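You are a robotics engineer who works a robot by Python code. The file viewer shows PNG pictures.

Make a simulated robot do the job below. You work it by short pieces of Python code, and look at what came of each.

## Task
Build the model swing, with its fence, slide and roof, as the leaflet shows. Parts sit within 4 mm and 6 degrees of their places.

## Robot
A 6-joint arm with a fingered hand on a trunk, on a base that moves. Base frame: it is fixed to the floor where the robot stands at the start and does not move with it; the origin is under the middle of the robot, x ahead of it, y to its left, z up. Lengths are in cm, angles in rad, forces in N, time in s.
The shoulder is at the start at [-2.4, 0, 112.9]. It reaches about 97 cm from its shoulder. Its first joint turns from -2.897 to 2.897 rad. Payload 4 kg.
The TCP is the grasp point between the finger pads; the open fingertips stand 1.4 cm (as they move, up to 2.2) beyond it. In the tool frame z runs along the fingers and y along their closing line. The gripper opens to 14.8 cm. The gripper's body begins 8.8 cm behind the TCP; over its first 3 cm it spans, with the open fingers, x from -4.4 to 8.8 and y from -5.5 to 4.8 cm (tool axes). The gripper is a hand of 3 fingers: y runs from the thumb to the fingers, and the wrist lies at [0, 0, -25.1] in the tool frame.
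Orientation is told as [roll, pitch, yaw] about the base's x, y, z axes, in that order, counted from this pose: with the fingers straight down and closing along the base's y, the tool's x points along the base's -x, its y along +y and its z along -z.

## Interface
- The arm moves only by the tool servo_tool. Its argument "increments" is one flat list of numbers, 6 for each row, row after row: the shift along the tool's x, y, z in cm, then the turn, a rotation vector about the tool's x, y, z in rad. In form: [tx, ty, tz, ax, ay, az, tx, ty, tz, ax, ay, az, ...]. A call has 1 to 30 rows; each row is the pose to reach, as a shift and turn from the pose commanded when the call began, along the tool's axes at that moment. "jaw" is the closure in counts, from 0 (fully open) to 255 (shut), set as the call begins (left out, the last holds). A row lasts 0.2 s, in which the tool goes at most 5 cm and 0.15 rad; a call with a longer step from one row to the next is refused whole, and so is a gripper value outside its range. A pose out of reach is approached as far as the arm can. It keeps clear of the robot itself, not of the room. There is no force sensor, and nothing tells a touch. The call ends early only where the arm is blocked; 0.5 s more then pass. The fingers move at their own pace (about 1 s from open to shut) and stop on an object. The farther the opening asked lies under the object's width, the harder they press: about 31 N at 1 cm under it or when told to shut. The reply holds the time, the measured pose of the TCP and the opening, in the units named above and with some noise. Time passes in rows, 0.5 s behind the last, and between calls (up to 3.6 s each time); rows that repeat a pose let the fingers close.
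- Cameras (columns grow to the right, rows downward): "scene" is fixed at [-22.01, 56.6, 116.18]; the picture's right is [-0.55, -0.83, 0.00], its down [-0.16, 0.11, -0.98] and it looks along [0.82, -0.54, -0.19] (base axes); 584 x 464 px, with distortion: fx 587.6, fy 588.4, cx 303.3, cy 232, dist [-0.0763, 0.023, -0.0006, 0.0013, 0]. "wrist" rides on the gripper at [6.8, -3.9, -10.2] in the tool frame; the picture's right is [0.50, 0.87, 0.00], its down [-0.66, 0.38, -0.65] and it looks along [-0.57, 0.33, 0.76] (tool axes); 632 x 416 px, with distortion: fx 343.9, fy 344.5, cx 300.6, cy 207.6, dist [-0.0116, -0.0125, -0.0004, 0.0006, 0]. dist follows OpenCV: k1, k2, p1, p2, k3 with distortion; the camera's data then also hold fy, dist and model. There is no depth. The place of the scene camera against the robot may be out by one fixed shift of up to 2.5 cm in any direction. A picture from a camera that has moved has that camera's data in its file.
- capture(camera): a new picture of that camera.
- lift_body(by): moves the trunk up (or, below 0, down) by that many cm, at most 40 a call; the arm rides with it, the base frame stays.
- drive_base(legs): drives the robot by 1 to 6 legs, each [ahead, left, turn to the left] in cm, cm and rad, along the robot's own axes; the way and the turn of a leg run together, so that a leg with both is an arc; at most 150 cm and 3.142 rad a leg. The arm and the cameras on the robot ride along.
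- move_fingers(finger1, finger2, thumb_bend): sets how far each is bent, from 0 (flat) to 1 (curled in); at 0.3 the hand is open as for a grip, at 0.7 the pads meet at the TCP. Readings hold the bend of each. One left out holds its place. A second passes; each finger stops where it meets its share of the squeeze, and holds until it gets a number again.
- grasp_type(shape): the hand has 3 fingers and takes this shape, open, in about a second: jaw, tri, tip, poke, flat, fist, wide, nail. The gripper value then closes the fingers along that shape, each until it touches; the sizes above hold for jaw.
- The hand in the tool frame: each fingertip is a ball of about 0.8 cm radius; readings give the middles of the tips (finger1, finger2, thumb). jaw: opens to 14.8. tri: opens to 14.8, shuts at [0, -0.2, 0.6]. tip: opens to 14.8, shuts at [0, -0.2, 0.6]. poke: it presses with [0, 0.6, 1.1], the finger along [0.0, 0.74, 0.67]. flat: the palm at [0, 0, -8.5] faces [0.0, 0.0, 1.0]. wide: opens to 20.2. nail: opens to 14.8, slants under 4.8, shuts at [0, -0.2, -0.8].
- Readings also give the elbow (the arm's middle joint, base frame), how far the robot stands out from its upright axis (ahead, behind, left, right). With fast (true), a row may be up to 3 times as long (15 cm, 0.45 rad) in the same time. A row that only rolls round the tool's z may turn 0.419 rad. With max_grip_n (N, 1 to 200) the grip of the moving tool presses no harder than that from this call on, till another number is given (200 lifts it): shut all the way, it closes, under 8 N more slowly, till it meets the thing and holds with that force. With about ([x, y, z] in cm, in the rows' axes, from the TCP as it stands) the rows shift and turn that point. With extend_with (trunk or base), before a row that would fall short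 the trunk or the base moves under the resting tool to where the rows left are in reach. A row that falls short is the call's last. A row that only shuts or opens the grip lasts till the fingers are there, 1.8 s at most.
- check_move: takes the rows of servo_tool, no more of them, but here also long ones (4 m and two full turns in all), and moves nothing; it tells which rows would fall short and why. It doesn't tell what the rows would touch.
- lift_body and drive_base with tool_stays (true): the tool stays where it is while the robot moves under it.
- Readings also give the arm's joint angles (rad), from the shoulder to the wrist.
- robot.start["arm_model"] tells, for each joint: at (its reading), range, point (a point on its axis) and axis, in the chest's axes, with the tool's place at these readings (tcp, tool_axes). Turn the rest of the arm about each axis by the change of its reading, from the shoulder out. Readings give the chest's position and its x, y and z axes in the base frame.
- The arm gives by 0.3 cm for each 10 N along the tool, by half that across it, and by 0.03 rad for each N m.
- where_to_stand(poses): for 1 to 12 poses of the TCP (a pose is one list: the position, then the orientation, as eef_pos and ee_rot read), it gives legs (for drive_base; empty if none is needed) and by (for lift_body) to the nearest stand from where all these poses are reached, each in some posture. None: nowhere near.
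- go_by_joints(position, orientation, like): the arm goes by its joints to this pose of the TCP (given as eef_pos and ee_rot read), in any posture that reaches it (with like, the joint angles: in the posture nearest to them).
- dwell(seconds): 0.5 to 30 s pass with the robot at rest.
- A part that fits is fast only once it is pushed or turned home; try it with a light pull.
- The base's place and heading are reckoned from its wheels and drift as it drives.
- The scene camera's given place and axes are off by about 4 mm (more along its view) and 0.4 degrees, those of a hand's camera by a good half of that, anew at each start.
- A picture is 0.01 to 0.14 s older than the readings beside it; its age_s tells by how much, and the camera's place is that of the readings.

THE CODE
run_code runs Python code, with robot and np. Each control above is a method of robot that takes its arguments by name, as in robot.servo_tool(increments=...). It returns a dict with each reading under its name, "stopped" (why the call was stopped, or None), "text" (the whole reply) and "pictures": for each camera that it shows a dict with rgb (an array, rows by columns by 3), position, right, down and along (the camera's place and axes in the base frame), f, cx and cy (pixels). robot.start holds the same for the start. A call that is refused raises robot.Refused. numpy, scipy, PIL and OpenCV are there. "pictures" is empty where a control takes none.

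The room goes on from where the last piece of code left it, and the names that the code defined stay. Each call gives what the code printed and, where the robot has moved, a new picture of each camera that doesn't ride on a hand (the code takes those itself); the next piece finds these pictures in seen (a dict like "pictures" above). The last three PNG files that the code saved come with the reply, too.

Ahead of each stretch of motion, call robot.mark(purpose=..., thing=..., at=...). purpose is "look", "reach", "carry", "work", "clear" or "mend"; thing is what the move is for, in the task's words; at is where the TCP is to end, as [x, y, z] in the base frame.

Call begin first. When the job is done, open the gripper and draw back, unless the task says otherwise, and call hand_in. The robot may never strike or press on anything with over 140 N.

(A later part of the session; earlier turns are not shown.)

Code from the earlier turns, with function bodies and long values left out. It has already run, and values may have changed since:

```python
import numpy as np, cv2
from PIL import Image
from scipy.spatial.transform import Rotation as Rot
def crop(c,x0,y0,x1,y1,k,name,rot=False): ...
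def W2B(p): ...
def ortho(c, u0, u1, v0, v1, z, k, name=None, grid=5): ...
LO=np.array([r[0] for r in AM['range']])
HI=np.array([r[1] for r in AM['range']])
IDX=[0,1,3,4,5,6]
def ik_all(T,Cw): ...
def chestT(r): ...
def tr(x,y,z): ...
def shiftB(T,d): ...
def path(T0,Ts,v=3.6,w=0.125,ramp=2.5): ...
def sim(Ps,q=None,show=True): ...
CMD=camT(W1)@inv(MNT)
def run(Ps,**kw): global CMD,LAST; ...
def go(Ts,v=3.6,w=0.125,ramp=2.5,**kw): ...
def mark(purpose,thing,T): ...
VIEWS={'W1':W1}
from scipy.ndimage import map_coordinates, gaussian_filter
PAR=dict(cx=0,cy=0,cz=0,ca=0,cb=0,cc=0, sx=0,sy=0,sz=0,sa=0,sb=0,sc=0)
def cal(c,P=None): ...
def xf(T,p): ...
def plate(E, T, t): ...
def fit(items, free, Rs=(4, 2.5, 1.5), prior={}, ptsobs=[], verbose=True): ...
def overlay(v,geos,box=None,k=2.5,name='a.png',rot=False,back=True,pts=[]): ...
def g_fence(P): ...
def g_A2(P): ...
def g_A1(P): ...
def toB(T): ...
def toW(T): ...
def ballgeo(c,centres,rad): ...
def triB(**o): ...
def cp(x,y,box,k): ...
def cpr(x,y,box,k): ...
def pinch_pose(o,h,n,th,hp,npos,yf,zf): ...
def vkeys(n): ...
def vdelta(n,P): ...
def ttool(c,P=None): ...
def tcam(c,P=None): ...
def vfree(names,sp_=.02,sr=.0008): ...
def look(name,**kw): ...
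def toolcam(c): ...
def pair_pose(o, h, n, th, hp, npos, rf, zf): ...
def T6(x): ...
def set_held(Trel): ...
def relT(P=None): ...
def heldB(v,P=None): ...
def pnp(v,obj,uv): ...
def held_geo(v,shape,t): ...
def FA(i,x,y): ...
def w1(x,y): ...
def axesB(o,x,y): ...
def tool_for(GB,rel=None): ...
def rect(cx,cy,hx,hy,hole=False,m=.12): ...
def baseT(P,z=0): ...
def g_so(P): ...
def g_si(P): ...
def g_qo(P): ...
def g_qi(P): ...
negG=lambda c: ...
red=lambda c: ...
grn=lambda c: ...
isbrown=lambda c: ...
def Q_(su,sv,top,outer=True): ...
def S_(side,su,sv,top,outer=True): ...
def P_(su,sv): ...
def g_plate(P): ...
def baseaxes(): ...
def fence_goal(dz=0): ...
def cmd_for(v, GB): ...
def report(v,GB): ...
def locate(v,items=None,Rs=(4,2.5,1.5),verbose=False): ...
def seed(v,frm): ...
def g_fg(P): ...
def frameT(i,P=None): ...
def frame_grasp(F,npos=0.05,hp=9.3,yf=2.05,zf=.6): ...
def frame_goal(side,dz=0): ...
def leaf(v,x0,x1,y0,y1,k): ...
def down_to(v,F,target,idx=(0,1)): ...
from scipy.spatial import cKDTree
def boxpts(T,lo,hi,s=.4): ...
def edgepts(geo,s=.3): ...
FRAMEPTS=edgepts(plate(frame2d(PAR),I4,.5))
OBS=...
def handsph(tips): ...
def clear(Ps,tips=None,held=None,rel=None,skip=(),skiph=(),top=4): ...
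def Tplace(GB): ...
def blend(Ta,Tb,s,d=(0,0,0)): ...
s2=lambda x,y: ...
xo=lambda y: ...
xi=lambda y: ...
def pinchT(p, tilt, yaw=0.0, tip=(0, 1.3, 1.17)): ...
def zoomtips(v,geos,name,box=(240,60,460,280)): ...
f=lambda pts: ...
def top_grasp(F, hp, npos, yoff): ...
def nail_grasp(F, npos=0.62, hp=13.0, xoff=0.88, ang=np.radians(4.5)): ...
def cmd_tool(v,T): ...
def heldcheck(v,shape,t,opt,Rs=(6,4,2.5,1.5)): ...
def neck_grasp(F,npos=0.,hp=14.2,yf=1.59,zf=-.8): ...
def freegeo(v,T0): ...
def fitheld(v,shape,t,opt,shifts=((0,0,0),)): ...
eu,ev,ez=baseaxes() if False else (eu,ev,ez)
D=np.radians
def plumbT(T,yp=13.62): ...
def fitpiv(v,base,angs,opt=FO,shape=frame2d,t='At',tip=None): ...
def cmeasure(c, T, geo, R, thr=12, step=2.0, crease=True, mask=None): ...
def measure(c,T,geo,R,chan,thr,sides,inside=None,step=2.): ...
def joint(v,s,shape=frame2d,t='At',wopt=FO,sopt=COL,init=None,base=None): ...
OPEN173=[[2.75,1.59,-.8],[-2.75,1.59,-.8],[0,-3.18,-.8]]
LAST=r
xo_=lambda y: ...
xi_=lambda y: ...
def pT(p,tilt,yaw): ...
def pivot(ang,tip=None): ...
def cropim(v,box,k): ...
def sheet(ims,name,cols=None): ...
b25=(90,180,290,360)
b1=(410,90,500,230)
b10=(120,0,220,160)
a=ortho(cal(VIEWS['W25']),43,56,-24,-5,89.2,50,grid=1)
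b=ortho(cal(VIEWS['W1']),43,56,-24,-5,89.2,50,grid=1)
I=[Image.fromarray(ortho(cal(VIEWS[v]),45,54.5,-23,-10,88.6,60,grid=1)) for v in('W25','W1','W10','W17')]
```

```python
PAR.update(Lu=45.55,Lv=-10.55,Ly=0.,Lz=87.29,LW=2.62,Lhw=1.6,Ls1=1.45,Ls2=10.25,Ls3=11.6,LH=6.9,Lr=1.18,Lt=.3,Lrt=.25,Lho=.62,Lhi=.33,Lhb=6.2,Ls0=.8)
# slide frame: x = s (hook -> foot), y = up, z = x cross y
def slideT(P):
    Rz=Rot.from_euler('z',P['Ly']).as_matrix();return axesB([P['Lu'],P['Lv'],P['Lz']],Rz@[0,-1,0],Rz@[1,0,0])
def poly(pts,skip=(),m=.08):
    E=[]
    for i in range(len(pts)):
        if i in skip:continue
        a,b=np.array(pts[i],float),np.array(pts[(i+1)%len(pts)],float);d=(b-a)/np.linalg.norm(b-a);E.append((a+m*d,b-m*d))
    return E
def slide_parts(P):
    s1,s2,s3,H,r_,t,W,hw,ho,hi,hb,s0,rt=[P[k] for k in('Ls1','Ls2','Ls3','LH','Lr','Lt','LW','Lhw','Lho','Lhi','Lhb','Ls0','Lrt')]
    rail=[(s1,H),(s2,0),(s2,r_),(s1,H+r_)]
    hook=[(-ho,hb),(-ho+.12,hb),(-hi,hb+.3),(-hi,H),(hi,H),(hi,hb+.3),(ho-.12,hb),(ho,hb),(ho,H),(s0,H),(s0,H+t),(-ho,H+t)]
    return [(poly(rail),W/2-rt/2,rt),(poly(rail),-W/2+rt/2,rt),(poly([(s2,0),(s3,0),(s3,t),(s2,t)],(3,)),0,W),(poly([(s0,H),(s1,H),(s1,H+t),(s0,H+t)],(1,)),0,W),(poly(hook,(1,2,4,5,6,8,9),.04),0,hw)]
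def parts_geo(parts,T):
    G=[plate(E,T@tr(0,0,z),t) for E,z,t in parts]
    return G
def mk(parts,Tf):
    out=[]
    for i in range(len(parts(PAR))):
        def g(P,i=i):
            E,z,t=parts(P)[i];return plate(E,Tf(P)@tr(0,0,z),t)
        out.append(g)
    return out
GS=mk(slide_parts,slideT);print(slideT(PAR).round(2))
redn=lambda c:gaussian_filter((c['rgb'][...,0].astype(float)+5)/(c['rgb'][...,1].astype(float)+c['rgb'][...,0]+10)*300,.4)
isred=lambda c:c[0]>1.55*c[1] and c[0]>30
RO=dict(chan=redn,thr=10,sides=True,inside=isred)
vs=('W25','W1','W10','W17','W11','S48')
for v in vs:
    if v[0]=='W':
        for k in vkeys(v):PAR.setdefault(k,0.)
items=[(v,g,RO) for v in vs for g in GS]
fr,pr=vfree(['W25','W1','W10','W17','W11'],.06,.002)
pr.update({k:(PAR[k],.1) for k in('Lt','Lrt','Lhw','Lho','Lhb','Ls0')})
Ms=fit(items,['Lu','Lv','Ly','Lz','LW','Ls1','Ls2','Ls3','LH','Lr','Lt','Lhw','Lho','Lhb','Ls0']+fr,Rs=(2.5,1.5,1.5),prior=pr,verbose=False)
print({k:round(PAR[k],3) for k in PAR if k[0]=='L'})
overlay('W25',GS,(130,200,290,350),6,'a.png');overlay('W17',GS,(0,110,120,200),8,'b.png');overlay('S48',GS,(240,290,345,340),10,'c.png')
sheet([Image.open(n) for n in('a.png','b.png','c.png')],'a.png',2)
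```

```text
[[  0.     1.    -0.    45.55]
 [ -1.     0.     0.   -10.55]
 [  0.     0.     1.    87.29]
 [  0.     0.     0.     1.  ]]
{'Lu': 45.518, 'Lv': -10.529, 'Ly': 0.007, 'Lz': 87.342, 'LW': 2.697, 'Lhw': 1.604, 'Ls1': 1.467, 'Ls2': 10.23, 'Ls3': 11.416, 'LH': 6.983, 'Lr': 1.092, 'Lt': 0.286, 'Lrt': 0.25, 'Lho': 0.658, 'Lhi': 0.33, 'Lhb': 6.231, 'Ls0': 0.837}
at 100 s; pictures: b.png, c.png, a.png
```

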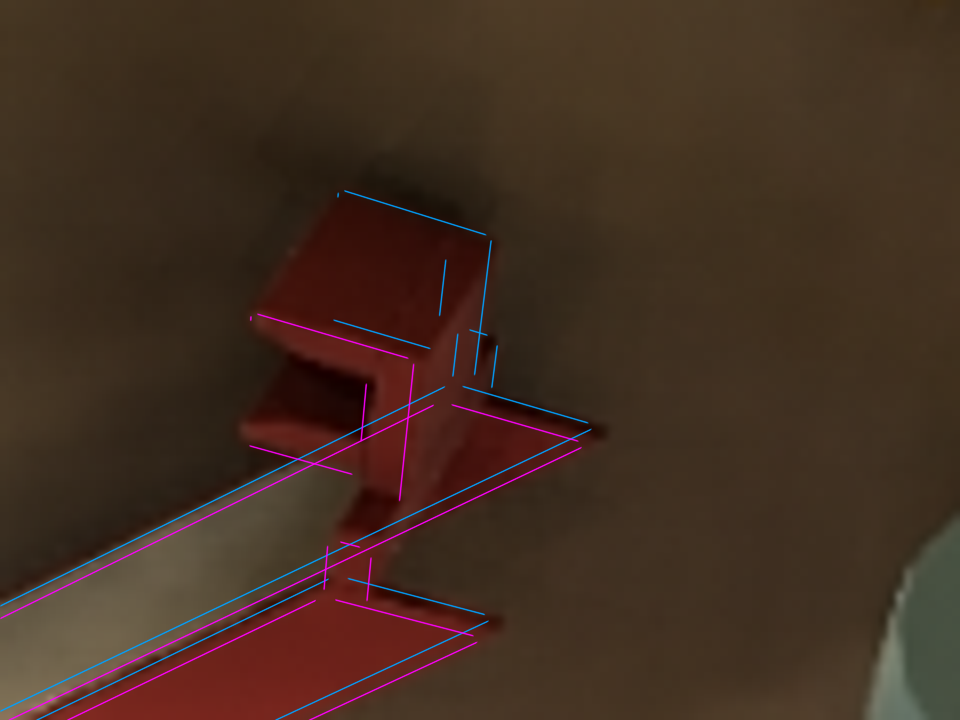

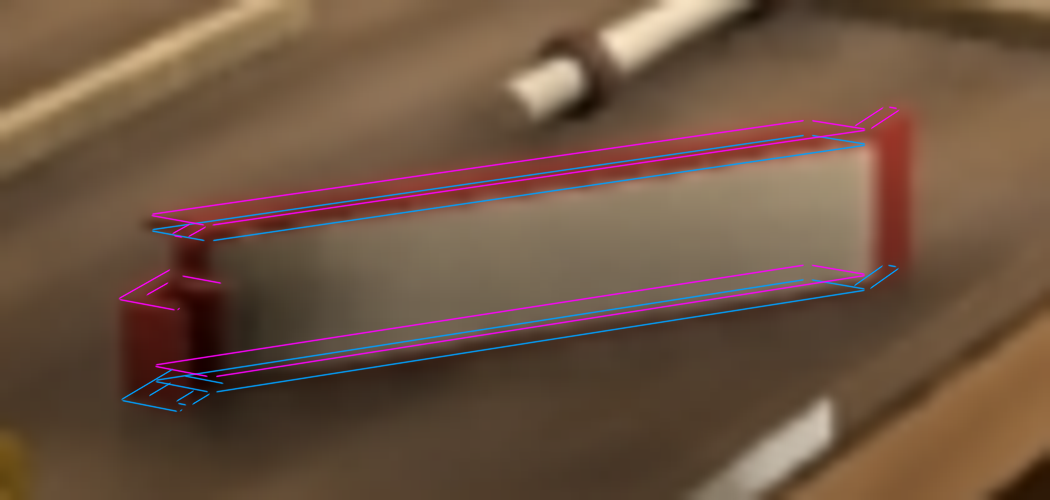

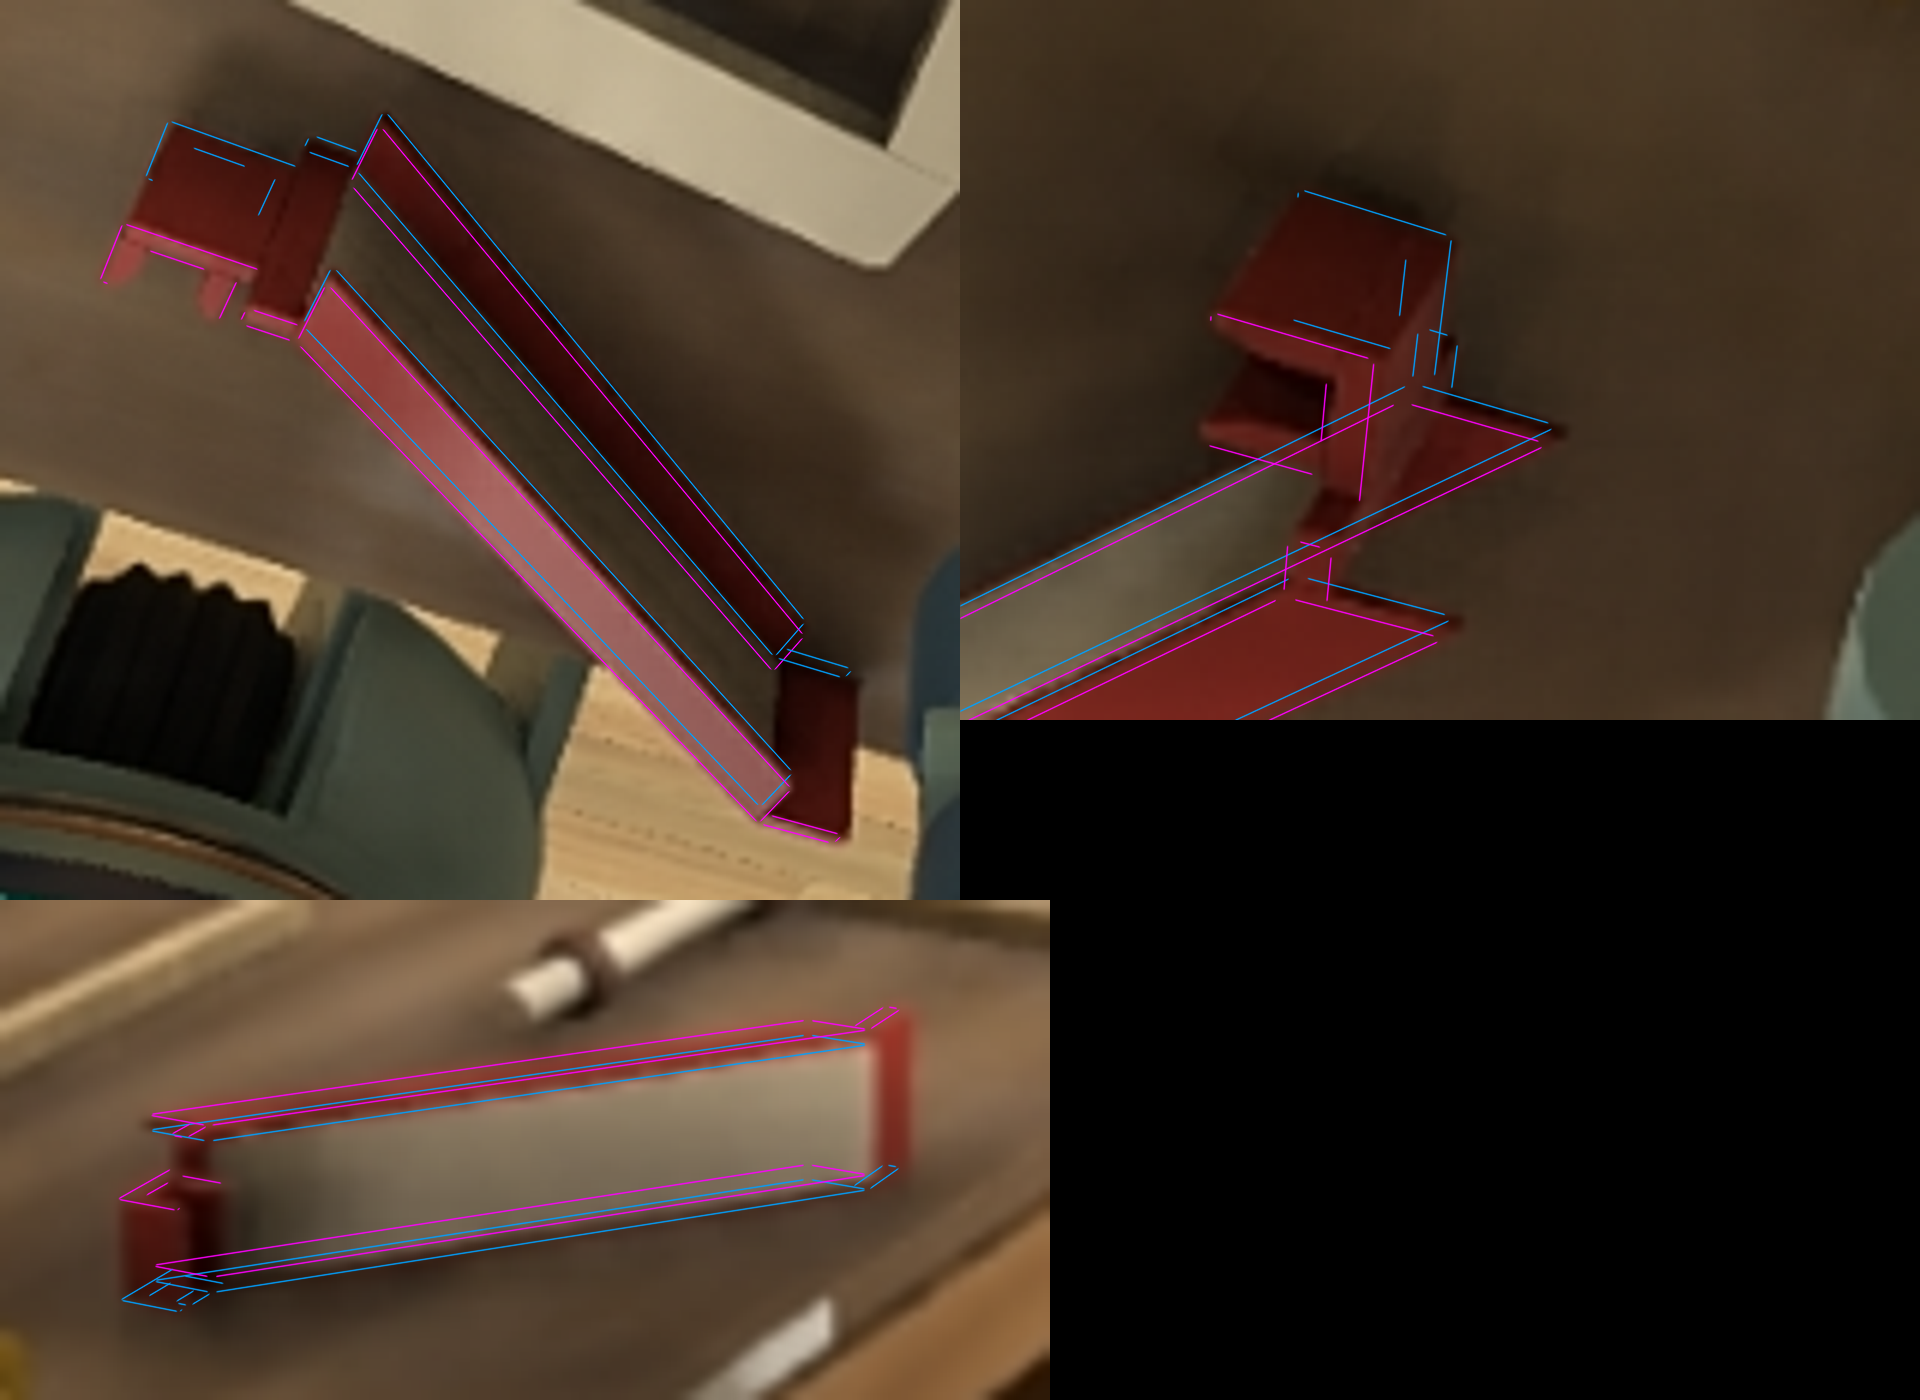

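```python
PAR.update(LW=2.62,Lrt=.2,Lz=87.31,Lr=1.13,Ls3=11.5,LH=6.93)
def fingerchain(r_,z_,sl):
    L1,L2,L3=5.05,3.35,2.68;sl=np.radians(sl);Dp=np.array([r_+L3*np.sin(sl),z_-L3*np.cos(sl)]);Bs=np.array([3.6,-9.]);d=Dp-Bs;L=min(np.linalg.norm(d),L1+L2-1e-3);e=d/np.linalg.norm(d)
    a=(L1*L1-L2*L2+L*L)/(2*L);h=np.sqrt(max(L1*L1-a*a,0));n=np.array([e[1],-e[0]]);return np.array([r_,z_]),Dp,Bs+a*e+h*n,Bs
def handsph2(F):
    S=[]
    for (r_,z_,sl),ang in zip(F,(30,150,270)):
        e=np.array([np.cos(np.radians(ang)),np.sin(np.radians(ang)),0]);Z=np.array([0,0,1.]);t,Dp,Pp,Bs=[e*p[0]+Z*p[1] for p in fingerchain(r_,z_,sl)]
        for a,b,r0,r1,k in((t,Dp,.85,1.05,4),(Dp,Pp,1.05,1.2,5),(Pp,Bs,1.2,1.2,6)):
            for s_ in np.arange(k)/k: S.append(np.r_[a+(b-a)*s_,r0+(r1-r0)*s_])
    return np.vstack([S,handsph(OPEN173)[36:]])
_handsph=handsph
def clear2(Ps,F,skip=(),top=4,held=None,rel=None,skiph=(),ret=False):
    S=handsph2(F);res={}
    for nm,pts in OBS.items():
        if KD.get(nm,(None,))[0] is not pts:KD[nm]=(pts,cKDTree(pts))
        kd=KD[nm][1]
        for i,T in enumerate(Ps):
            TB=toB(T)
            if nm not in skip:
                d=kd.query(xf(TB,S[:,:3]))[0]-S[:,3];j=d.argmin()
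                if d[j]<res.get('hand-'+nm,(9e9,))[0]:res['hand-'+nm]=(round(float(d[j]),2),i,np.round(S[j,:3],1).tolist())
            if held is not None and nm not in skiph:
                d=kd.query(xf(TB@(relT() if rel is None else rel),held))[0].min()
                if d<res.get('part-'+nm,(9e9,))[0]:res['part-'+nm]=(round(float(d),2),i)
    L=sorted(res.items(),key=lambda kv:kv[1][0])[:top]
    if ret:return L
    for k,v_ in L:print('  ',k,v_)
KD={}
for a in((3.18,-.8,70),(1.25,.59,33),(-.15,-.1,48),(8.2,.6,-8)):print([p.round(2).tolist() for p in fingerchain(*a)])
FR=frame_goal(-1,.05);OBS['frameR']=xf(FR,FRAMEPTS)
S0=slideT(PAR)
GSL=axesB(xf(baseT(PAR),[0,-PAR['sd'],0.]),-ev,ez);print(GSL.round(2))
al=np.arctan2(PAR['LH'],PAR['Ls2']-PAR['Ls1']);dS=np.array([-np.cos(al),np.sin(al),0]);nS=np.array([np.sin(al),np.cos(al),0]);wS=np.array([0,0,1.]);top0=np.array([PAR['Ls1'],PAR['LH'],0])
def slide_grip(l,a,b=0.,off=0.,dz=0.,F=(1.6,-.8)):
    # tool pose in the slide's frame; the finger balls sit 0.65 over the floor, l cm down the chute
    z=-(np.cos(D(a))*wS+np.sin(D(a))*nS);x=dS;Rb=Rot.from_rotvec(nS*D(b)*np.sign(np.cross(nS,wS)@dS)).as_matrix();z=Rb@z;x=Rb@x;y=np.cross(z,x)
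    T=np.eye(4);T[:3,:3]=np.array([x,y,z]).T;T[:3,3]=top0-l*dS+(.3+.65+off)*nS+dz*wS-F[0]*y-F[1]*z;return T
SLIDEPTS=np.vstack([edgepts(plate(E,tr(0,0,z),t)) for E,z,t in slide_parts(PAR)])
OBS['slide']=xf(S0,SLIDEPTS)
OBS['yellow']=np.vstack([boxpts(np.eye(4),[50.3,-8,86],[55.2,6.5,86.7]),boxpts(np.eye(4),[50.3,-8,86],[55.2,-5,88.]),boxpts(np.eye(4),[50.3,5.5,86],[55.2,6.8,89.3])])
for l in(4,4.5,5,5.5,6):
    for a in(15,22,30,38):
        Gt=slide_grip(l,a);T=toW(GSL@Gt)
        print(l,a,'shut',clear2([T],[(3.18,-.8,70)]*2+[(-.15,-.1,48)],skip=('slide',),top=2,ret=True),'open',clear2([T],[(4.2,0,45)]*2+[(2.2,.7,30)],skip=('slide',),top=1,ret=True))
```

```text
[[3.18, -0.8], [5.7, -1.72], [6.61, -4.94], [3.6, -9.0]]
[[1.25, 0.59], [2.71, -1.66], [4.96, -4.14], [3.6, -9.0]]
[[-0.15, -0.1], [1.84, -1.89], [4.43, -4.02], [3.6, -9.0]]
[[8.2, 0.6], [7.83, -2.05], [7.05, -5.31], [3.6, -9.0]]
[[-0.02  0.   -1.   65.6 ]
 [-1.    0.    0.02  5.14]
 [-0.    1.    0.   87.19]
 [ 0.    0.    0.    1.  ]]
4 15 shut [('hand-plate', (0.1, 0, [-0.0, -4.4, -4.0])), ('hand-sockR', (0.22, 0, [-0.0, -4.4, -4.0]))] open [('hand-plate', (-0.65, 0, [-0.0, -5.5, -4.3]))]
4 22 shut [('hand-plate', (0.56, 0, [-0.0, -4.4, -4.0])), ('hand-sockR', (0.8, 0, [-0.0, -4.4, -4.0]))] open [('hand-plate', (-0.12, 0, [-0.0, -5.5, -4.3]))]
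4 30 shut [('hand-frameR', (1.08, 0, [5.1, 2.9, -2.4])), ('hand-plate', (1.17, 0, [-0.0, -4.4, -4.0]))] open [('hand-plate', (0.57, 0, [-0.0, -5.5, -4.3]))]
4 38 shut [('hand-frameR', (1.13, 0, [4.9, 2.8, -1.7])), ('hand-plate', (1.84, 0, [-0.0, -4.4, -4.0]))] open [('hand-frameR', (1.0, 0, [5.3, 3.0, -1.9]))]
4.5 15 shut [('hand-plate', (-0.21, 0, [-0.0, -4.4, -4.0])), ('hand-sockR', (0.6, 0, [-0.0, -4.4, -4.0]))] open [('hand-plate', (-0.94, 0, [-0.0, -5.5, -4.3]))]
4.5 22 shut [('hand-plate', (0.25, 0, [-0.0, -4.4, -4.0])), ('hand-sockR', (1.12, 0, [-0.0, -4.4, -4.0]))] open [('hand-plate', (-0.42, 0, [-0.0, -5.5, -4.3]))]
4.5 30 shut [('hand-plate', (0.87, 0, [-0.0, -4.4, -4.0])), ('hand-frameR', (1.47, 0, [5.1, 2.9, -2.4]))] open [('hand-plate', (0.26, 0, [-0.0, -5.5, -4.3]))]
4.5 38 shut [('hand-frameR', (1.52, 0, [4.9, 2.8, -1.7])), ('hand-plate', (1.53, 0, [-0.0, -4.4, -4.0]))] open [('hand-plate', (0.98, 0, [-0.0, -2.2, 0.7]))]
5 15 shut [('hand-plate', (-0.51, 0, [-0.0, -4.4, -4.0])), ('hand-roof', (0.51, 0, [-1.3, -2.3, -14.0]))] open [('hand-plate', (-1.07, 0, [-0.0, -5.5, -4.3]))]
5 22 shut [('hand-plate', (-0.05, 0, [-0.0, -4.4, -4.0])), ('hand-board', (1.17, 0, [-0.0, -4.4, -4.0]))] open [('hand-plate', (-0.72, 0, [-0.0, -5.5, -4.3]))]
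5 30 shut [('hand-plate', (0.56, 0, [-0.0, -4.4, -4.0])), ('hand-board', (1.76, 0, [-0.0, -4.4, -4.0]))] open [('hand-plate', (-0.05, 0, [-0.0, -5.5, -4.3]))]
5 38 shut [('hand-plate', (1.22, 0, [-0.0, -4.4, -4.0])), ('hand-frameR', (1.92, 0, [4.9, 2.8, -1.7]))] open [('hand-plate', (0.68, 0, [-0.0, -2.2, 0.7]))]
5.5 15 shut [('hand-plate', (-0.8, 0, [-0.0, -4.4, -4.0])), ('hand-roof', (0.26, 0, [-1.3, -2.3, -14.0]))] open [('hand-plate', (-1.1, 0, [-0.0, -5.2, -5.1]))]
5.5 22 shut [('hand-plate', (-0.36, 0, [-0.0, -4.4, -4.0])), ('hand-board', (0.86, 0, [-0.0, -4.4, -4.0]))] open [('hand-plate', (-0.99, 0, [-0.0, -5.5, -4.3]))]
5.5 30 shut [('hand-plate', (0.25, 0, [-0.0, -4.4, -4.0])), ('hand-board', (1.48, 0, [-0.0, -4.4, -4.0]))] open [('hand-plate', (-0.35, 0, [-0.0, -5.5, -4.3]))]
5.5 38 shut [('hand-plate', (0.91, 0, [-0.0, -4.4, -4.0])), ('hand-board', (2.12, 0, [-0.0, -4.4, -4.0]))] open [('hand-plate', (0.37, 0, [-0.0, -2.2, 0.7]))]
6 15 shut [('hand-plate', (-1.01, 0, [-0.0, -4.4, -4.0])), ('hand-roof', (0.03, 0, [-1.3, -2.3, -14.0]))] open [('hand-plate', (-0.99, 0, [-0.0, -4.9, -5.9]))]
6 22 shut [('hand-plate', (-0.67, 0, [-0.0, -4.4, -4.0])), ('hand-yellow', (0.47, 0, [-2.9, -1.7, -10.0]))] open [('hand-plate', (-1.02, 0, [-0.0, -5.5, -4.3]))]
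6 30 shut [('hand-plate', (-0.06, 0, [-0.0, -4.4, -4.0])), ('hand-board', (1.14, 0, [-0.0, -4.4, -4.0]))] open [('hand-plate', (-0.64, 0, [-0.0, -5.5, -4.3]))]
6 38 shut [('hand-plate', (0.6, 0, [-0.0, -4.4, -4.0])), ('hand-board', (1.81, 0, [-0.0, -4.4, -4.0]))] open [('hand-plate', (0.06, 0, [-0.0, -2.2, 0.7]))]
at 100 s; pictures: none, as the robot has not moved
```

```python
FS=(1.35,-.8);Gt=slide_grip(3.8,32,F=FS)
Tpick=toW(S0@Gt);Tpl=toW(GSL@Gt);Cw=chestT(LAST)
print(toB(Tpick).round(2));print(toB(Tpl).round(2));print(LO,HI,IDX)
for T in(Tpick,Tpl):
    print([q[IDX].round(2).tolist() for q in ik_all(T,Cw)])
SH=[(2.7,-.8,70)]*2+[(0,0,46)];OP=[(2.7,-.8,70)]*2+[(2.4,.7,30)]
clear2([Tpick],OP,skip=('slide',));clear2([Tpl],SH,skip=('slide',))
Ps=path(CMD,[shiftB(CMD,[0,-2.2,1.6]),shiftB(Tpick,[0,0,6]),Tpick]);Q=sim(Ps);print(Q[:,IDX].round(2))
Ps2=path(Tpick,[shiftB(Tpick,[0,0,6]),shiftB(Tpl,[-1,-4,4]),Tpl]);Q2=sim(Ps2,Q[-1]);print(Q2[:,IDX].round(2))
```

```text
[[  0.62   0.67  -0.42  49.63]
 [  0.79  -0.52   0.33 -14.56]
 [  0.    -0.53  -0.85  87.35]
 [  0.     0.     0.     1.  ]]
[[ 0.02  0.52  0.85 65.48]
 [ 0.78 -0.54  0.31  1.08]
 [ 0.62  0.67 -0.42 91.28]
 [ 0.    0.    0.    1.  ]]
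[-2.86 -1.47  0.    0.03 -2.86 -2.01 -3.  ] [2.86 2.06 0.   2.57 2.86 2.01 3.  ] [0, 1, 3, 4, 5, 6]
[[0.11, 0.71, 1.71, -2.82, -1.11, -2.82], [0.11, 0.71, 1.71, 0.33, 1.11, 0.32]]
[[-0.26, 0.7, 2.2, -0.09, -1.03, 0.72]]
   hand-board (0.41, 0, [-4.5, 2.6, -1.7])
   hand-beam (2.54, 0, [-5.6, 3.2, -4.8])
   hand-yellow (3.88, 0, [4.5, 2.6, -1.7])
   hand-plate (5.56, 0, [5.2, 3.0, -3.6])
   hand-frameR (1.24, 0, [4.7, 2.7, -2.3])
   hand-plate (1.59, 0, [-0.0, -4.5, -4.0])
   hand-sockR (1.83, 0, [-0.0, -4.0, -3.6])
   hand-board (2.8, 0, [-0.0, -4.5, -4.0])
n 25 maxerr 0.00 maxstep [0.03 0.06 0.04 0.02 0.06 0.11] end [0.11 0.71 1.71 0.33 1.11 0.32] min|q6| 1.05 margin 0.79
[[-0.19  0.62  1.34  0.44  1.05 -1.66]
 [-0.16  0.6   1.35  0.44  1.08 -1.68]
 [-0.15  0.58  1.38  0.41  1.08 -1.57]
 [-0.13  0.56  1.42  0.39  1.08 -1.46]
 [-0.12  0.54  1.45  0.37  1.09 -1.36]
 [-0.11  0.52  1.48  0.35  1.1  -1.25]
 [-0.09  0.5   1.52  0.33  1.1  -1.14]
 [-0.08  0.49  1.54  0.31  1.11 -1.04]
 [-0.06  0.48  1.57  0.3   1.12 -0.93]
 [-0.05  0.47  1.6   0.29  1.13 -0.83]
 [-0.03  0.46  1.62  0.28  1.14 -0.73]
 [-0.02  0.46  1.64  0.27  1.15 -0.63]
 [-0.    0.46  1.66  0.26  1.16 -0.53]
 [ 0.01  0.46  1.68  0.26  1.17 -0.43]
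 [ 0.03  0.47  1.7   0.26  1.17 -0.33]
 [ 0.04  0.48  1.71  0.26  1.18 -0.23]
 [ 0.06  0.49  1.72  0.26  1.19 -0.14]
 [ 0.07  0.5   1.73  0.27  1.2  -0.04]
 [ 0.08  0.52  1.73  0.27  1.2   0.06]
 [ 0.09  0.54  1.73  0.28  1.21  0.15]
 [ 0.1   0.56  1.72  0.3   1.21  0.25]
 [ 0.11  0.59  1.72  0.31  1.21  0.35]
 [ 0.11  0.66  1.72  0.32  1.15  0.33]
 [ 0.11  0.7   1.71  0.32  1.12  0.32]
 [ 0.11  0.71  1.71  0.33  1.11  0.32]]
n 19 maxerr 1.95 maxstep [0.04 0.07 0.09 0.48 0.16 0.48] end [-0.19  0.69  2.19  2.86  1.01 -2.33] min|q6| 0.35 margin 0.00
[[ 0.11  0.7   1.71  0.32  1.12  0.32]
 [ 0.11  0.66  1.72  0.32  1.15  0.33]
 [ 0.11  0.59  1.72  0.31  1.21  0.35]
 [ 0.12  0.52  1.81  0.35  1.08  0.29]
 [ 0.12  0.46  1.89  0.39  0.95  0.22]
 [ 0.12  0.4   1.96  0.46  0.83  0.14]
 [ 0.11  0.36  2.03  0.55  0.71  0.04]
 [ 0.1   0.33  2.09  0.68  0.59 -0.1 ]
 [ 0.08  0.32  2.14  0.88  0.48 -0.31]
 [ 0.06  0.31  2.18  1.19  0.39 -0.63]
 [ 0.03  0.32  2.22  1.65  0.35 -1.09]
 [ 0.    0.34  2.25  2.13  0.39 -1.57]
 [-0.03  0.38  2.28  2.47  0.49 -1.91]
 [-0.07  0.43  2.3   2.69  0.64 -2.13]
 [-0.12  0.49  2.3   2.83  0.8  -2.27]
 [-0.13  0.56  2.29  2.86  0.96 -2.34]
 [-0.16  0.63  2.23  2.86  0.99 -2.34]
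 [-0.18  0.68  2.2   2.86  1.   -2.34]
 [-0.19  0.69  2.19  2.86  1.01 -2.33]]
at 100 s; pictures: none, as the robot has not moved
```

```python
Thov=toW(S0@slide_grip(3.8,32,F=FS,off=1.1,dz=3.0))
A=shiftB(CMD,[0,-2.4,1.4])
Ps=path(CMD,[A,blend(A,Thov,.5,[0,0,3.0]),shiftB(Thov,[0.2,.4,1.5]),Thov],3.2,.125,2.5);sim(Ps);clear2(Ps,[(3.18,-.8,70)]*3)
mark('clear','second A-frame',A)
r=run([CMD.copy()]*4,jaw=173);print(r['fingertips'])
```

```text
n 23 maxerr 0.00 maxstep [0.03 0.03 0.04 0.02 0.03 0.12] end [0.12 0.67 1.68 0.31 1.18 0.34] min|q6| 1.05 margin 0.79
   hand-frameR (0.56, 0, [2.8, 1.6, -0.8])
   hand-slide (1.23, 22, [2.8, 1.6, -0.8])
   hand-shelf (3.17, 3, [0.0, 0.0, -25.1])
   hand-board (3.28, 22, [4.9, 2.8, -1.7])
t 101.0 stop None posB [ 65.55   4.64 100.2 ] err [-0.22  0.    0.02] rot [-0.0, 0.002, 0.002] w 5.05 bend [0.6, 0.6, 0.48] q [-0.201, 0.623, 0.0, 1.358, 0.442, 1.04, -1.66]
[[2.81, 1.58, -0.68], [-2.72, 1.64, -0.62], [-0.01, -3.19, -0.84]]
at 101 s; pictures: scene
```

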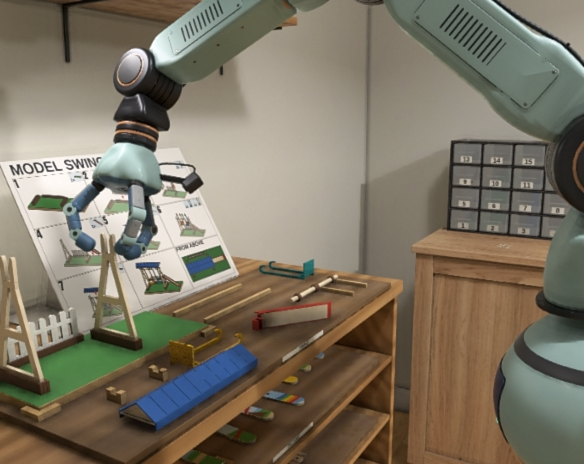

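```python
mark('reach','slide',Tpick)
r=run(Ps,jaw=189);print(r['fingertips'])
r=robot.move_fingers(thumb_bend=.62);LAST=r;print(r['fingertips'],r['bend'])
c=look('W49');
for k in vkeys('W49'):PAR[k]=0.
locate('W49',[('W49',g,RO) for g in GS]);overlay('W49',GS,None,2.5,'a.png')
```

```text
t 106.1 stop None posB [ 50.27 -15.36  90.39] err [-0.23 -0.12  0.04] rot [0.002, -0.004, 0.002] w 3.87 bend [0.64, 0.64, 0.53] q [0.127, 0.665, 0.0, 1.684, 0.307, 1.182, 0.333]
[[2.42, 1.34, -0.84], [-2.47, 1.38, -0.76], [0.0, -2.68, -0.72]]
[[2.42, 1.34, -0.84], [-2.47, 1.38, -0.76], [0.03, -1.18, -0.72]] [0.64, 0.64, 0.62]
W49 tool-cmd [-0.15 -0.05  0.02] [-0.0025, -0.0042, 0.0003] sd [0. 0. 0.]
W49 delta [0.062, 0.4058, -0.0743, 0.0251, 0.0004, -0.0061] [76, 53, 11, 14, 42]
at 107 s; pictures: scene, a.png
```

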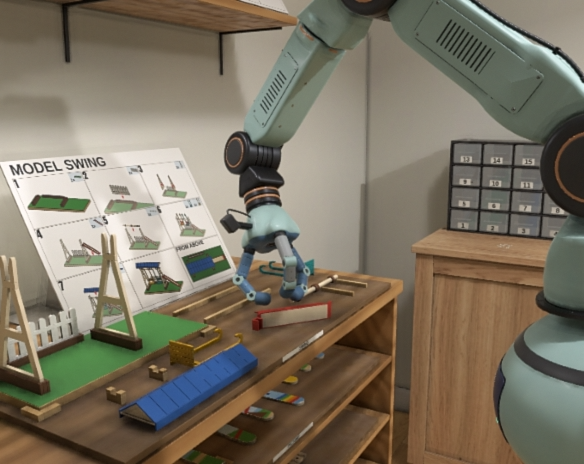

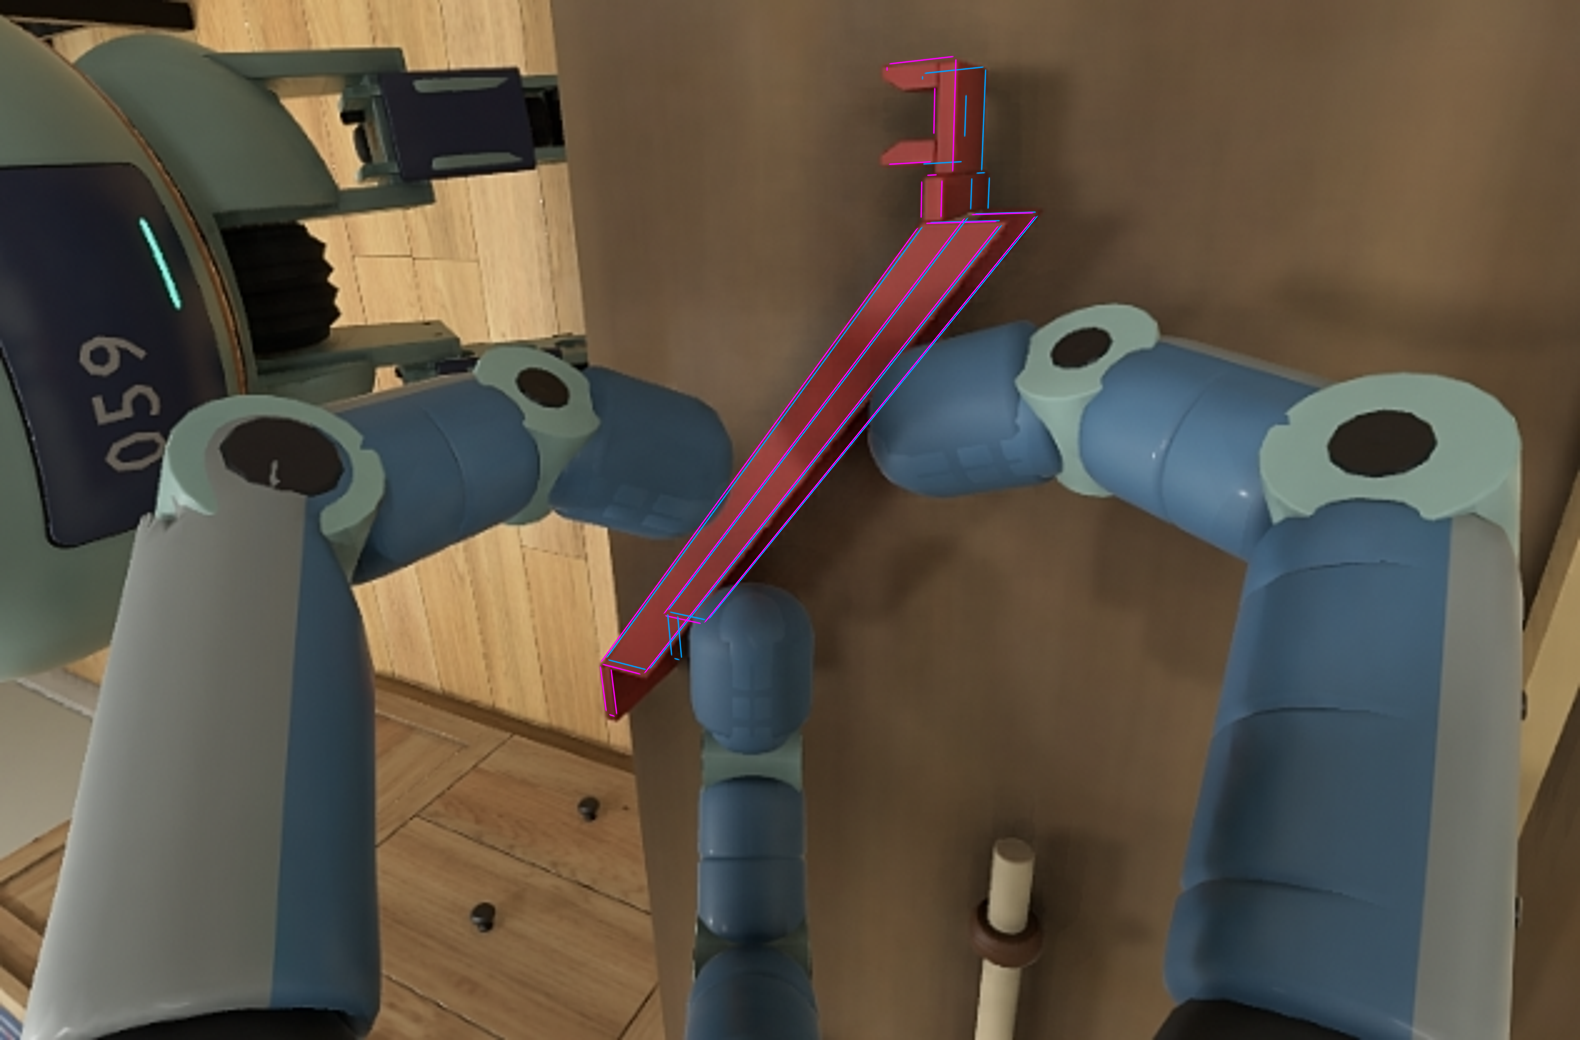

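```python
FJ=(.66,.6)
def slj(r_): return float(np.interp(r_,[-1.33,0,1.25,4.2,8.2],[65,46,33,20,-8]))
def JF(rf,rt): return [(rf,.6,slj(rf))]*2+[(rt,.6,slj(rt))]
for l in(2.4,2.8,3.2,3.6,4):
    for a in(15,20,25,30):
        T=toW(GSL@slide_grip(l,a,F=FJ,off=.1));T2=toW(GSL@slide_grip(l,a,F=FJ,off=.1))
        print(l,a,[(k,v[0]) for k,v in clear2([T],JF(1.3,1.25),skip=('slide',),top=3,ret=True)],'open',[(k,v[0]) for k,v in clear2([T2],JF(2.9,1.8),skip=('slide',),top=2,ret=True)])
print('opening sweep')
for r_ in(3.2,4,5,6,7,8.2):
    print(r_,clear2([CMD],JF(r_,r_),top=2,ret=True))
```

```text
2.4 15 [('hand-frameR', 0.75), ('hand-sockR', 1.11), ('hand-plate', 1.78)] open [('hand-frameR', 0.58), ('hand-sockR', 0.93)]
2.4 20 [('hand-frameR', 1.09), ('hand-sockR', 1.69), ('hand-plate', 2.21)] open [('hand-frameR', 0.9), ('hand-sockR', 1.46)]
2.4 25 [('hand-frameR', 1.37), ('hand-sockR', 2.22), ('hand-plate', 2.66)] open [('hand-frameR', 1.19), ('hand-sockR', 2.0)]
2.4 30 [('hand-frameR', 1.62), ('hand-sockR', 2.73), ('hand-plate', 3.15)] open [('hand-frameR', 1.42), ('hand-sockR', 2.48)]
2.8 15 [('hand-frameR', 1.02), ('hand-sockR', 1.07), ('hand-plate', 1.53)] open [('hand-frameR', 0.83), ('hand-sockR', 0.88)]
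2.8 20 [('hand-frameR', 1.36), ('hand-sockR', 1.65), ('hand-plate', 1.96)] open [('hand-frameR', 1.18), ('hand-sockR', 1.42)]
2.8 25 [('hand-frameR', 1.66), ('hand-sockR', 2.19), ('hand-plate', 2.42)] open [('hand-frameR', 1.49), ('hand-sockR', 1.97)]
2.8 30 [('hand-frameR', 1.93), ('hand-sockR', 2.71), ('hand-plate', 2.9)] open [('hand-frameR', 1.73), ('hand-sockR', 2.46)]
3.2 15 [('hand-sockR', 1.1), ('hand-frameR', 1.27), ('hand-plate', 1.29)] open [('hand-sockR', 0.91), ('hand-plate', 1.03)]
3.2 20 [('hand-frameR', 1.63), ('hand-sockR', 1.67), ('hand-plate', 1.72)] open [('hand-sockR', 1.44), ('hand-frameR', 1.46)]
3.2 25 [('hand-frameR', 1.94), ('hand-plate', 2.17), ('hand-sockR', 2.2)] open [('hand-frameR', 1.77), ('hand-plate', 1.97)]
3.2 30 [('hand-frameR', 2.23), ('hand-plate', 2.66), ('hand-sockR', 2.72)] open [('hand-frameR', 2.03), ('hand-sockR', 2.47)]
3.6 15 [('hand-plate', 1.04), ('hand-sockR', 1.19), ('hand-frameR', 1.53)] open [('hand-plate', 0.78), ('hand-sockR', 1.01)]
3.6 20 [('hand-plate', 1.46), ('hand-sockR', 1.75), ('hand-frameR', 1.91)] open [('hand-plate', 1.22), ('hand-sockR', 1.53)]
3.6 25 [('hand-plate', 1.92), ('hand-frameR', 2.24), ('hand-sockR', 2.27)] open [('hand-plate', 1.73), ('hand-frameR', 2.05)]
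3.6 30 [('hand-plate', 2.41), ('hand-frameR', 2.51), ('hand-sockR', 2.78)] open [('hand-plate', 2.26), ('hand-frameR', 2.33)]
4 15 [('hand-plate', 0.79), ('hand-sockR', 1.35), ('hand-roof', 1.49)] open [('hand-plate', 0.53), ('hand-sockR', 1.18)]
4 20 [('hand-plate', 1.21), ('hand-sockR', 1.88), ('hand-frameR', 2.19)] open [('hand-plate', 0.98), ('hand-sockR', 1.66)]
4 25 [('hand-plate', 1.67), ('hand-sockR', 2.38), ('hand-frameR', 2.52)] open [('hand-plate', 1.49), ('hand-sockR', 2.18)]
4 30 [('hand-plate', 2.16), ('hand-frameR', 2.8), ('hand-sockR', 2.88)] open [('hand-plate', 2.02), ('hand-sockR', 2.64)]
opening sweep
3.2 [('hand-slide', (-0.11, 0, [2.8, 1.6, 0.6])), ('hand-board', (2.19, 0, [2.8, 1.6, 0.6]))]
4 [('hand-slide', (0.14, 0, [3.5, 2.0, 0.6])), ('hand-board', (1.96, 0, [-3.5, 2.0, 0.6]))]
5 [('hand-slide', (0.55, 0, [4.3, 2.5, 0.6])), ('hand-board', (1.71, 0, [-4.3, 2.5, 0.6]))]
6 [('hand-slide', (0.98, 0, [-5.2, 3.0, 0.6])), ('hand-board', (1.43, 0, [5.2, 3.0, 0.6]))]
7 [('hand-board', (1.18, 0, [-6.1, 3.5, 0.6])), ('hand-slide', (1.44, 0, [-6.1, 3.5, 0.6]))]
8.2 [('hand-board', (0.86, 0, [-7.1, 4.1, 0.6])), ('hand-slide', (2.05, 0, [-7.1, 4.1, 0.6]))]
at 107 s; pictures: none, as the robot has not moved
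```

```python
LG=3.6;AG=25.
Gt=slide_grip(LG,AG,F=FJ,off=.15,dz=.1);Tpick=toW(S0@Gt)
Thov=toW(S0@slide_grip(LG,AG,F=FJ,off=1.25,dz=2.9))
print(W2B(Thov[:3,3]-CMD[:3,3]))
for r_ in(3.2,4,5,8.2):print(r_,clear2([Thov],JF(r_,r_),top=2,ret=True))
print(clear2([Thov],JF(1.3,3.2),top=2,ret=True))
mark('reach','slide',Tpick)
r=go(Thov,1.,.06,1.5)
r=robot.grasp_type(shape='jaw');LAST=r;print(r['fingertips'])
r=robot.move_fingers(finger1=.672,finger2=.672,thumb_bend=.565);LAST=r;print(r['fingertips'],r['bend'])
c=look('W50');
for k in vkeys('W50'):PAR[k]=0.
locate('W50',[('W50',g,RO) for g in GS]);overlay('W50',GS,None,2.5,'a.png')
```

```text
[ 1.21 -0.69  0.69]
3.2 [('hand-slide', (1.62, 0, [-2.8, 1.6, 0.6])), ('hand-board', (3.0, 0, [2.8, 1.6, 0.6]))]
4 [('hand-slide', (1.88, 0, [-3.5, 2.0, 0.6])), ('hand-board', (2.83, 0, [-3.5, 2.0, 0.6]))]
5 [('hand-slide', (2.24, 0, [-4.3, 2.5, 0.6])), ('hand-board', (2.62, 0, [-4.3, 2.5, 0.6]))]
8.2 [('hand-board', (1.94, 0, [-7.1, 4.1, 0.6])), ('hand-beam', (2.38, 0, [-7.1, 4.1, 0.6]))]
[('hand-slide', (1.21, 0, [1.1, 0.6, 0.6])), ('hand-board', (3.4, 0, [1.1, 0.6, 0.6]))]
t 108.3 stop None posB [ 51.47 -15.9   91.12] err [-0.24  0.02  0.09] rot [-0.002, -0.003, 0.002] w 2.01 bend [0.64, 0.64, 0.63] q [0.11, 0.602, 0.0, 1.73, 0.264, 1.077, 0.372]
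[[6.65, 3.77, 0.71], [-6.73, 3.77, 0.71], [0.01, -8.02, 0.75]]
[[5.17, 3.02, 1.07], [-5.09, 2.86, 1.04], [-0.01, -5.84, 1.25]] [0.41, 0.42, 0.35]
W50 tool-cmd [-0.28  0.    0.15] [-0.0027, -0.0045, -0.0001] sd [0. 0. 0.]
W50 delta [0.116, 0.3621, 0.1493, 0.0218, -0.0022, -0.0017] [73, 69, 11, 14, 28]
at 111 s; pictures: scene, a.png
```

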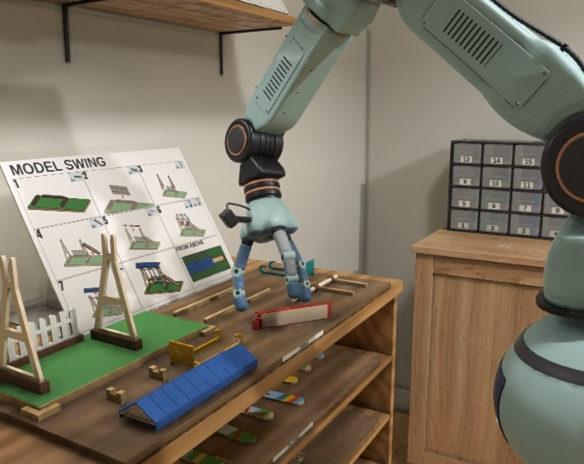

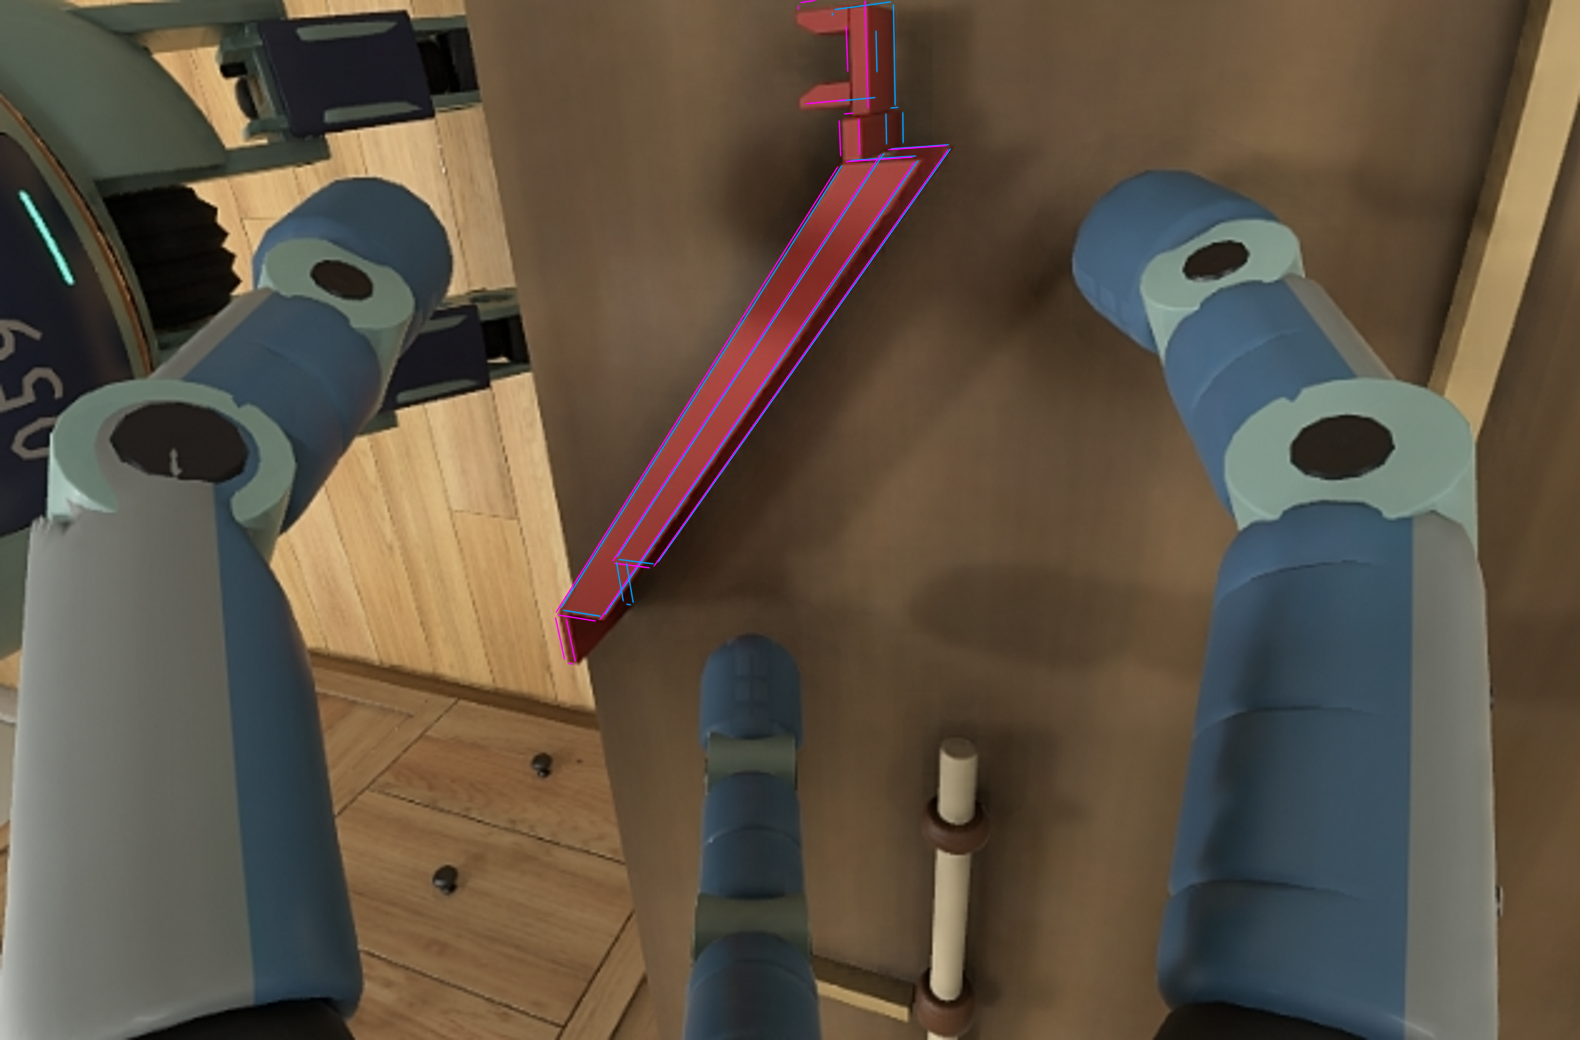

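```python
c=look('W51',save=False)
for v in('W49','W50','W51'):
    for k in vkeys(v):PAR[k]=0.
RC=dict(thr=14,sides='col',inside=None)
vs=('W49','W50','W51','W25','W10','W17','W11','W1')
fr,pr=vfree(list(vs),.08,.002)
pr.update({k:(PAR[k],.05) for k in('Lt','Lrt','Lhw','Lho','Lhb','Ls0','LW')})
items=[(v,g,RO) for v in vs+('S48',) for g in GS]
Ms=fit(items,['Lu','Lv','Ly','Lz','LW','Ls1','Ls2','Ls3','LH','Lr','Lt','Lhw','Lho','Lhb','Ls0']+fr,Rs=(3,2,1.5),prior=pr,verbose=False)
print({k:round(PAR[k],3) for k in PAR if k[0]=='L'})
for v in('W49','W50','W51'):print(v,np.round([PAR[k] for k in vkeys(v)],3))
overlay('W51',GS,(200,0,420,290),5,'a.png');crop(c,0,0,632,416,2,'b.png')
```

```text
W51 tool-cmd [-0.28  0.    0.15] [-0.0027, -0.0045, -0.0001] sd [0. 0. 0.]
{'Lu': 45.595, 'Lv': -10.495, 'Ly': -0.012, 'Lz': 87.359, 'LW': 2.624, 'Lhw': 1.601, 'Ls1': 1.384, 'Ls2': 10.28, 'Ls3': 11.583, 'LH': 6.823, 'Lr': 1.214, 'Lt': 0.312, 'Lrt': 0.2, 'Lho': 0.673, 'Lhi': 0.33, 'Lhb': 6.06, 'Ls0': 0.834}
W49 [ 0.    0.06 -0.04 -0.   -0.   -0.  ]
W50 [ 0.08 -0.01 -0.   -0.   -0.    0.  ]
W51 [ 0.08 -0.01  0.01 -0.   -0.    0.  ]
at 111 s; pictures: a.png, b.png
```

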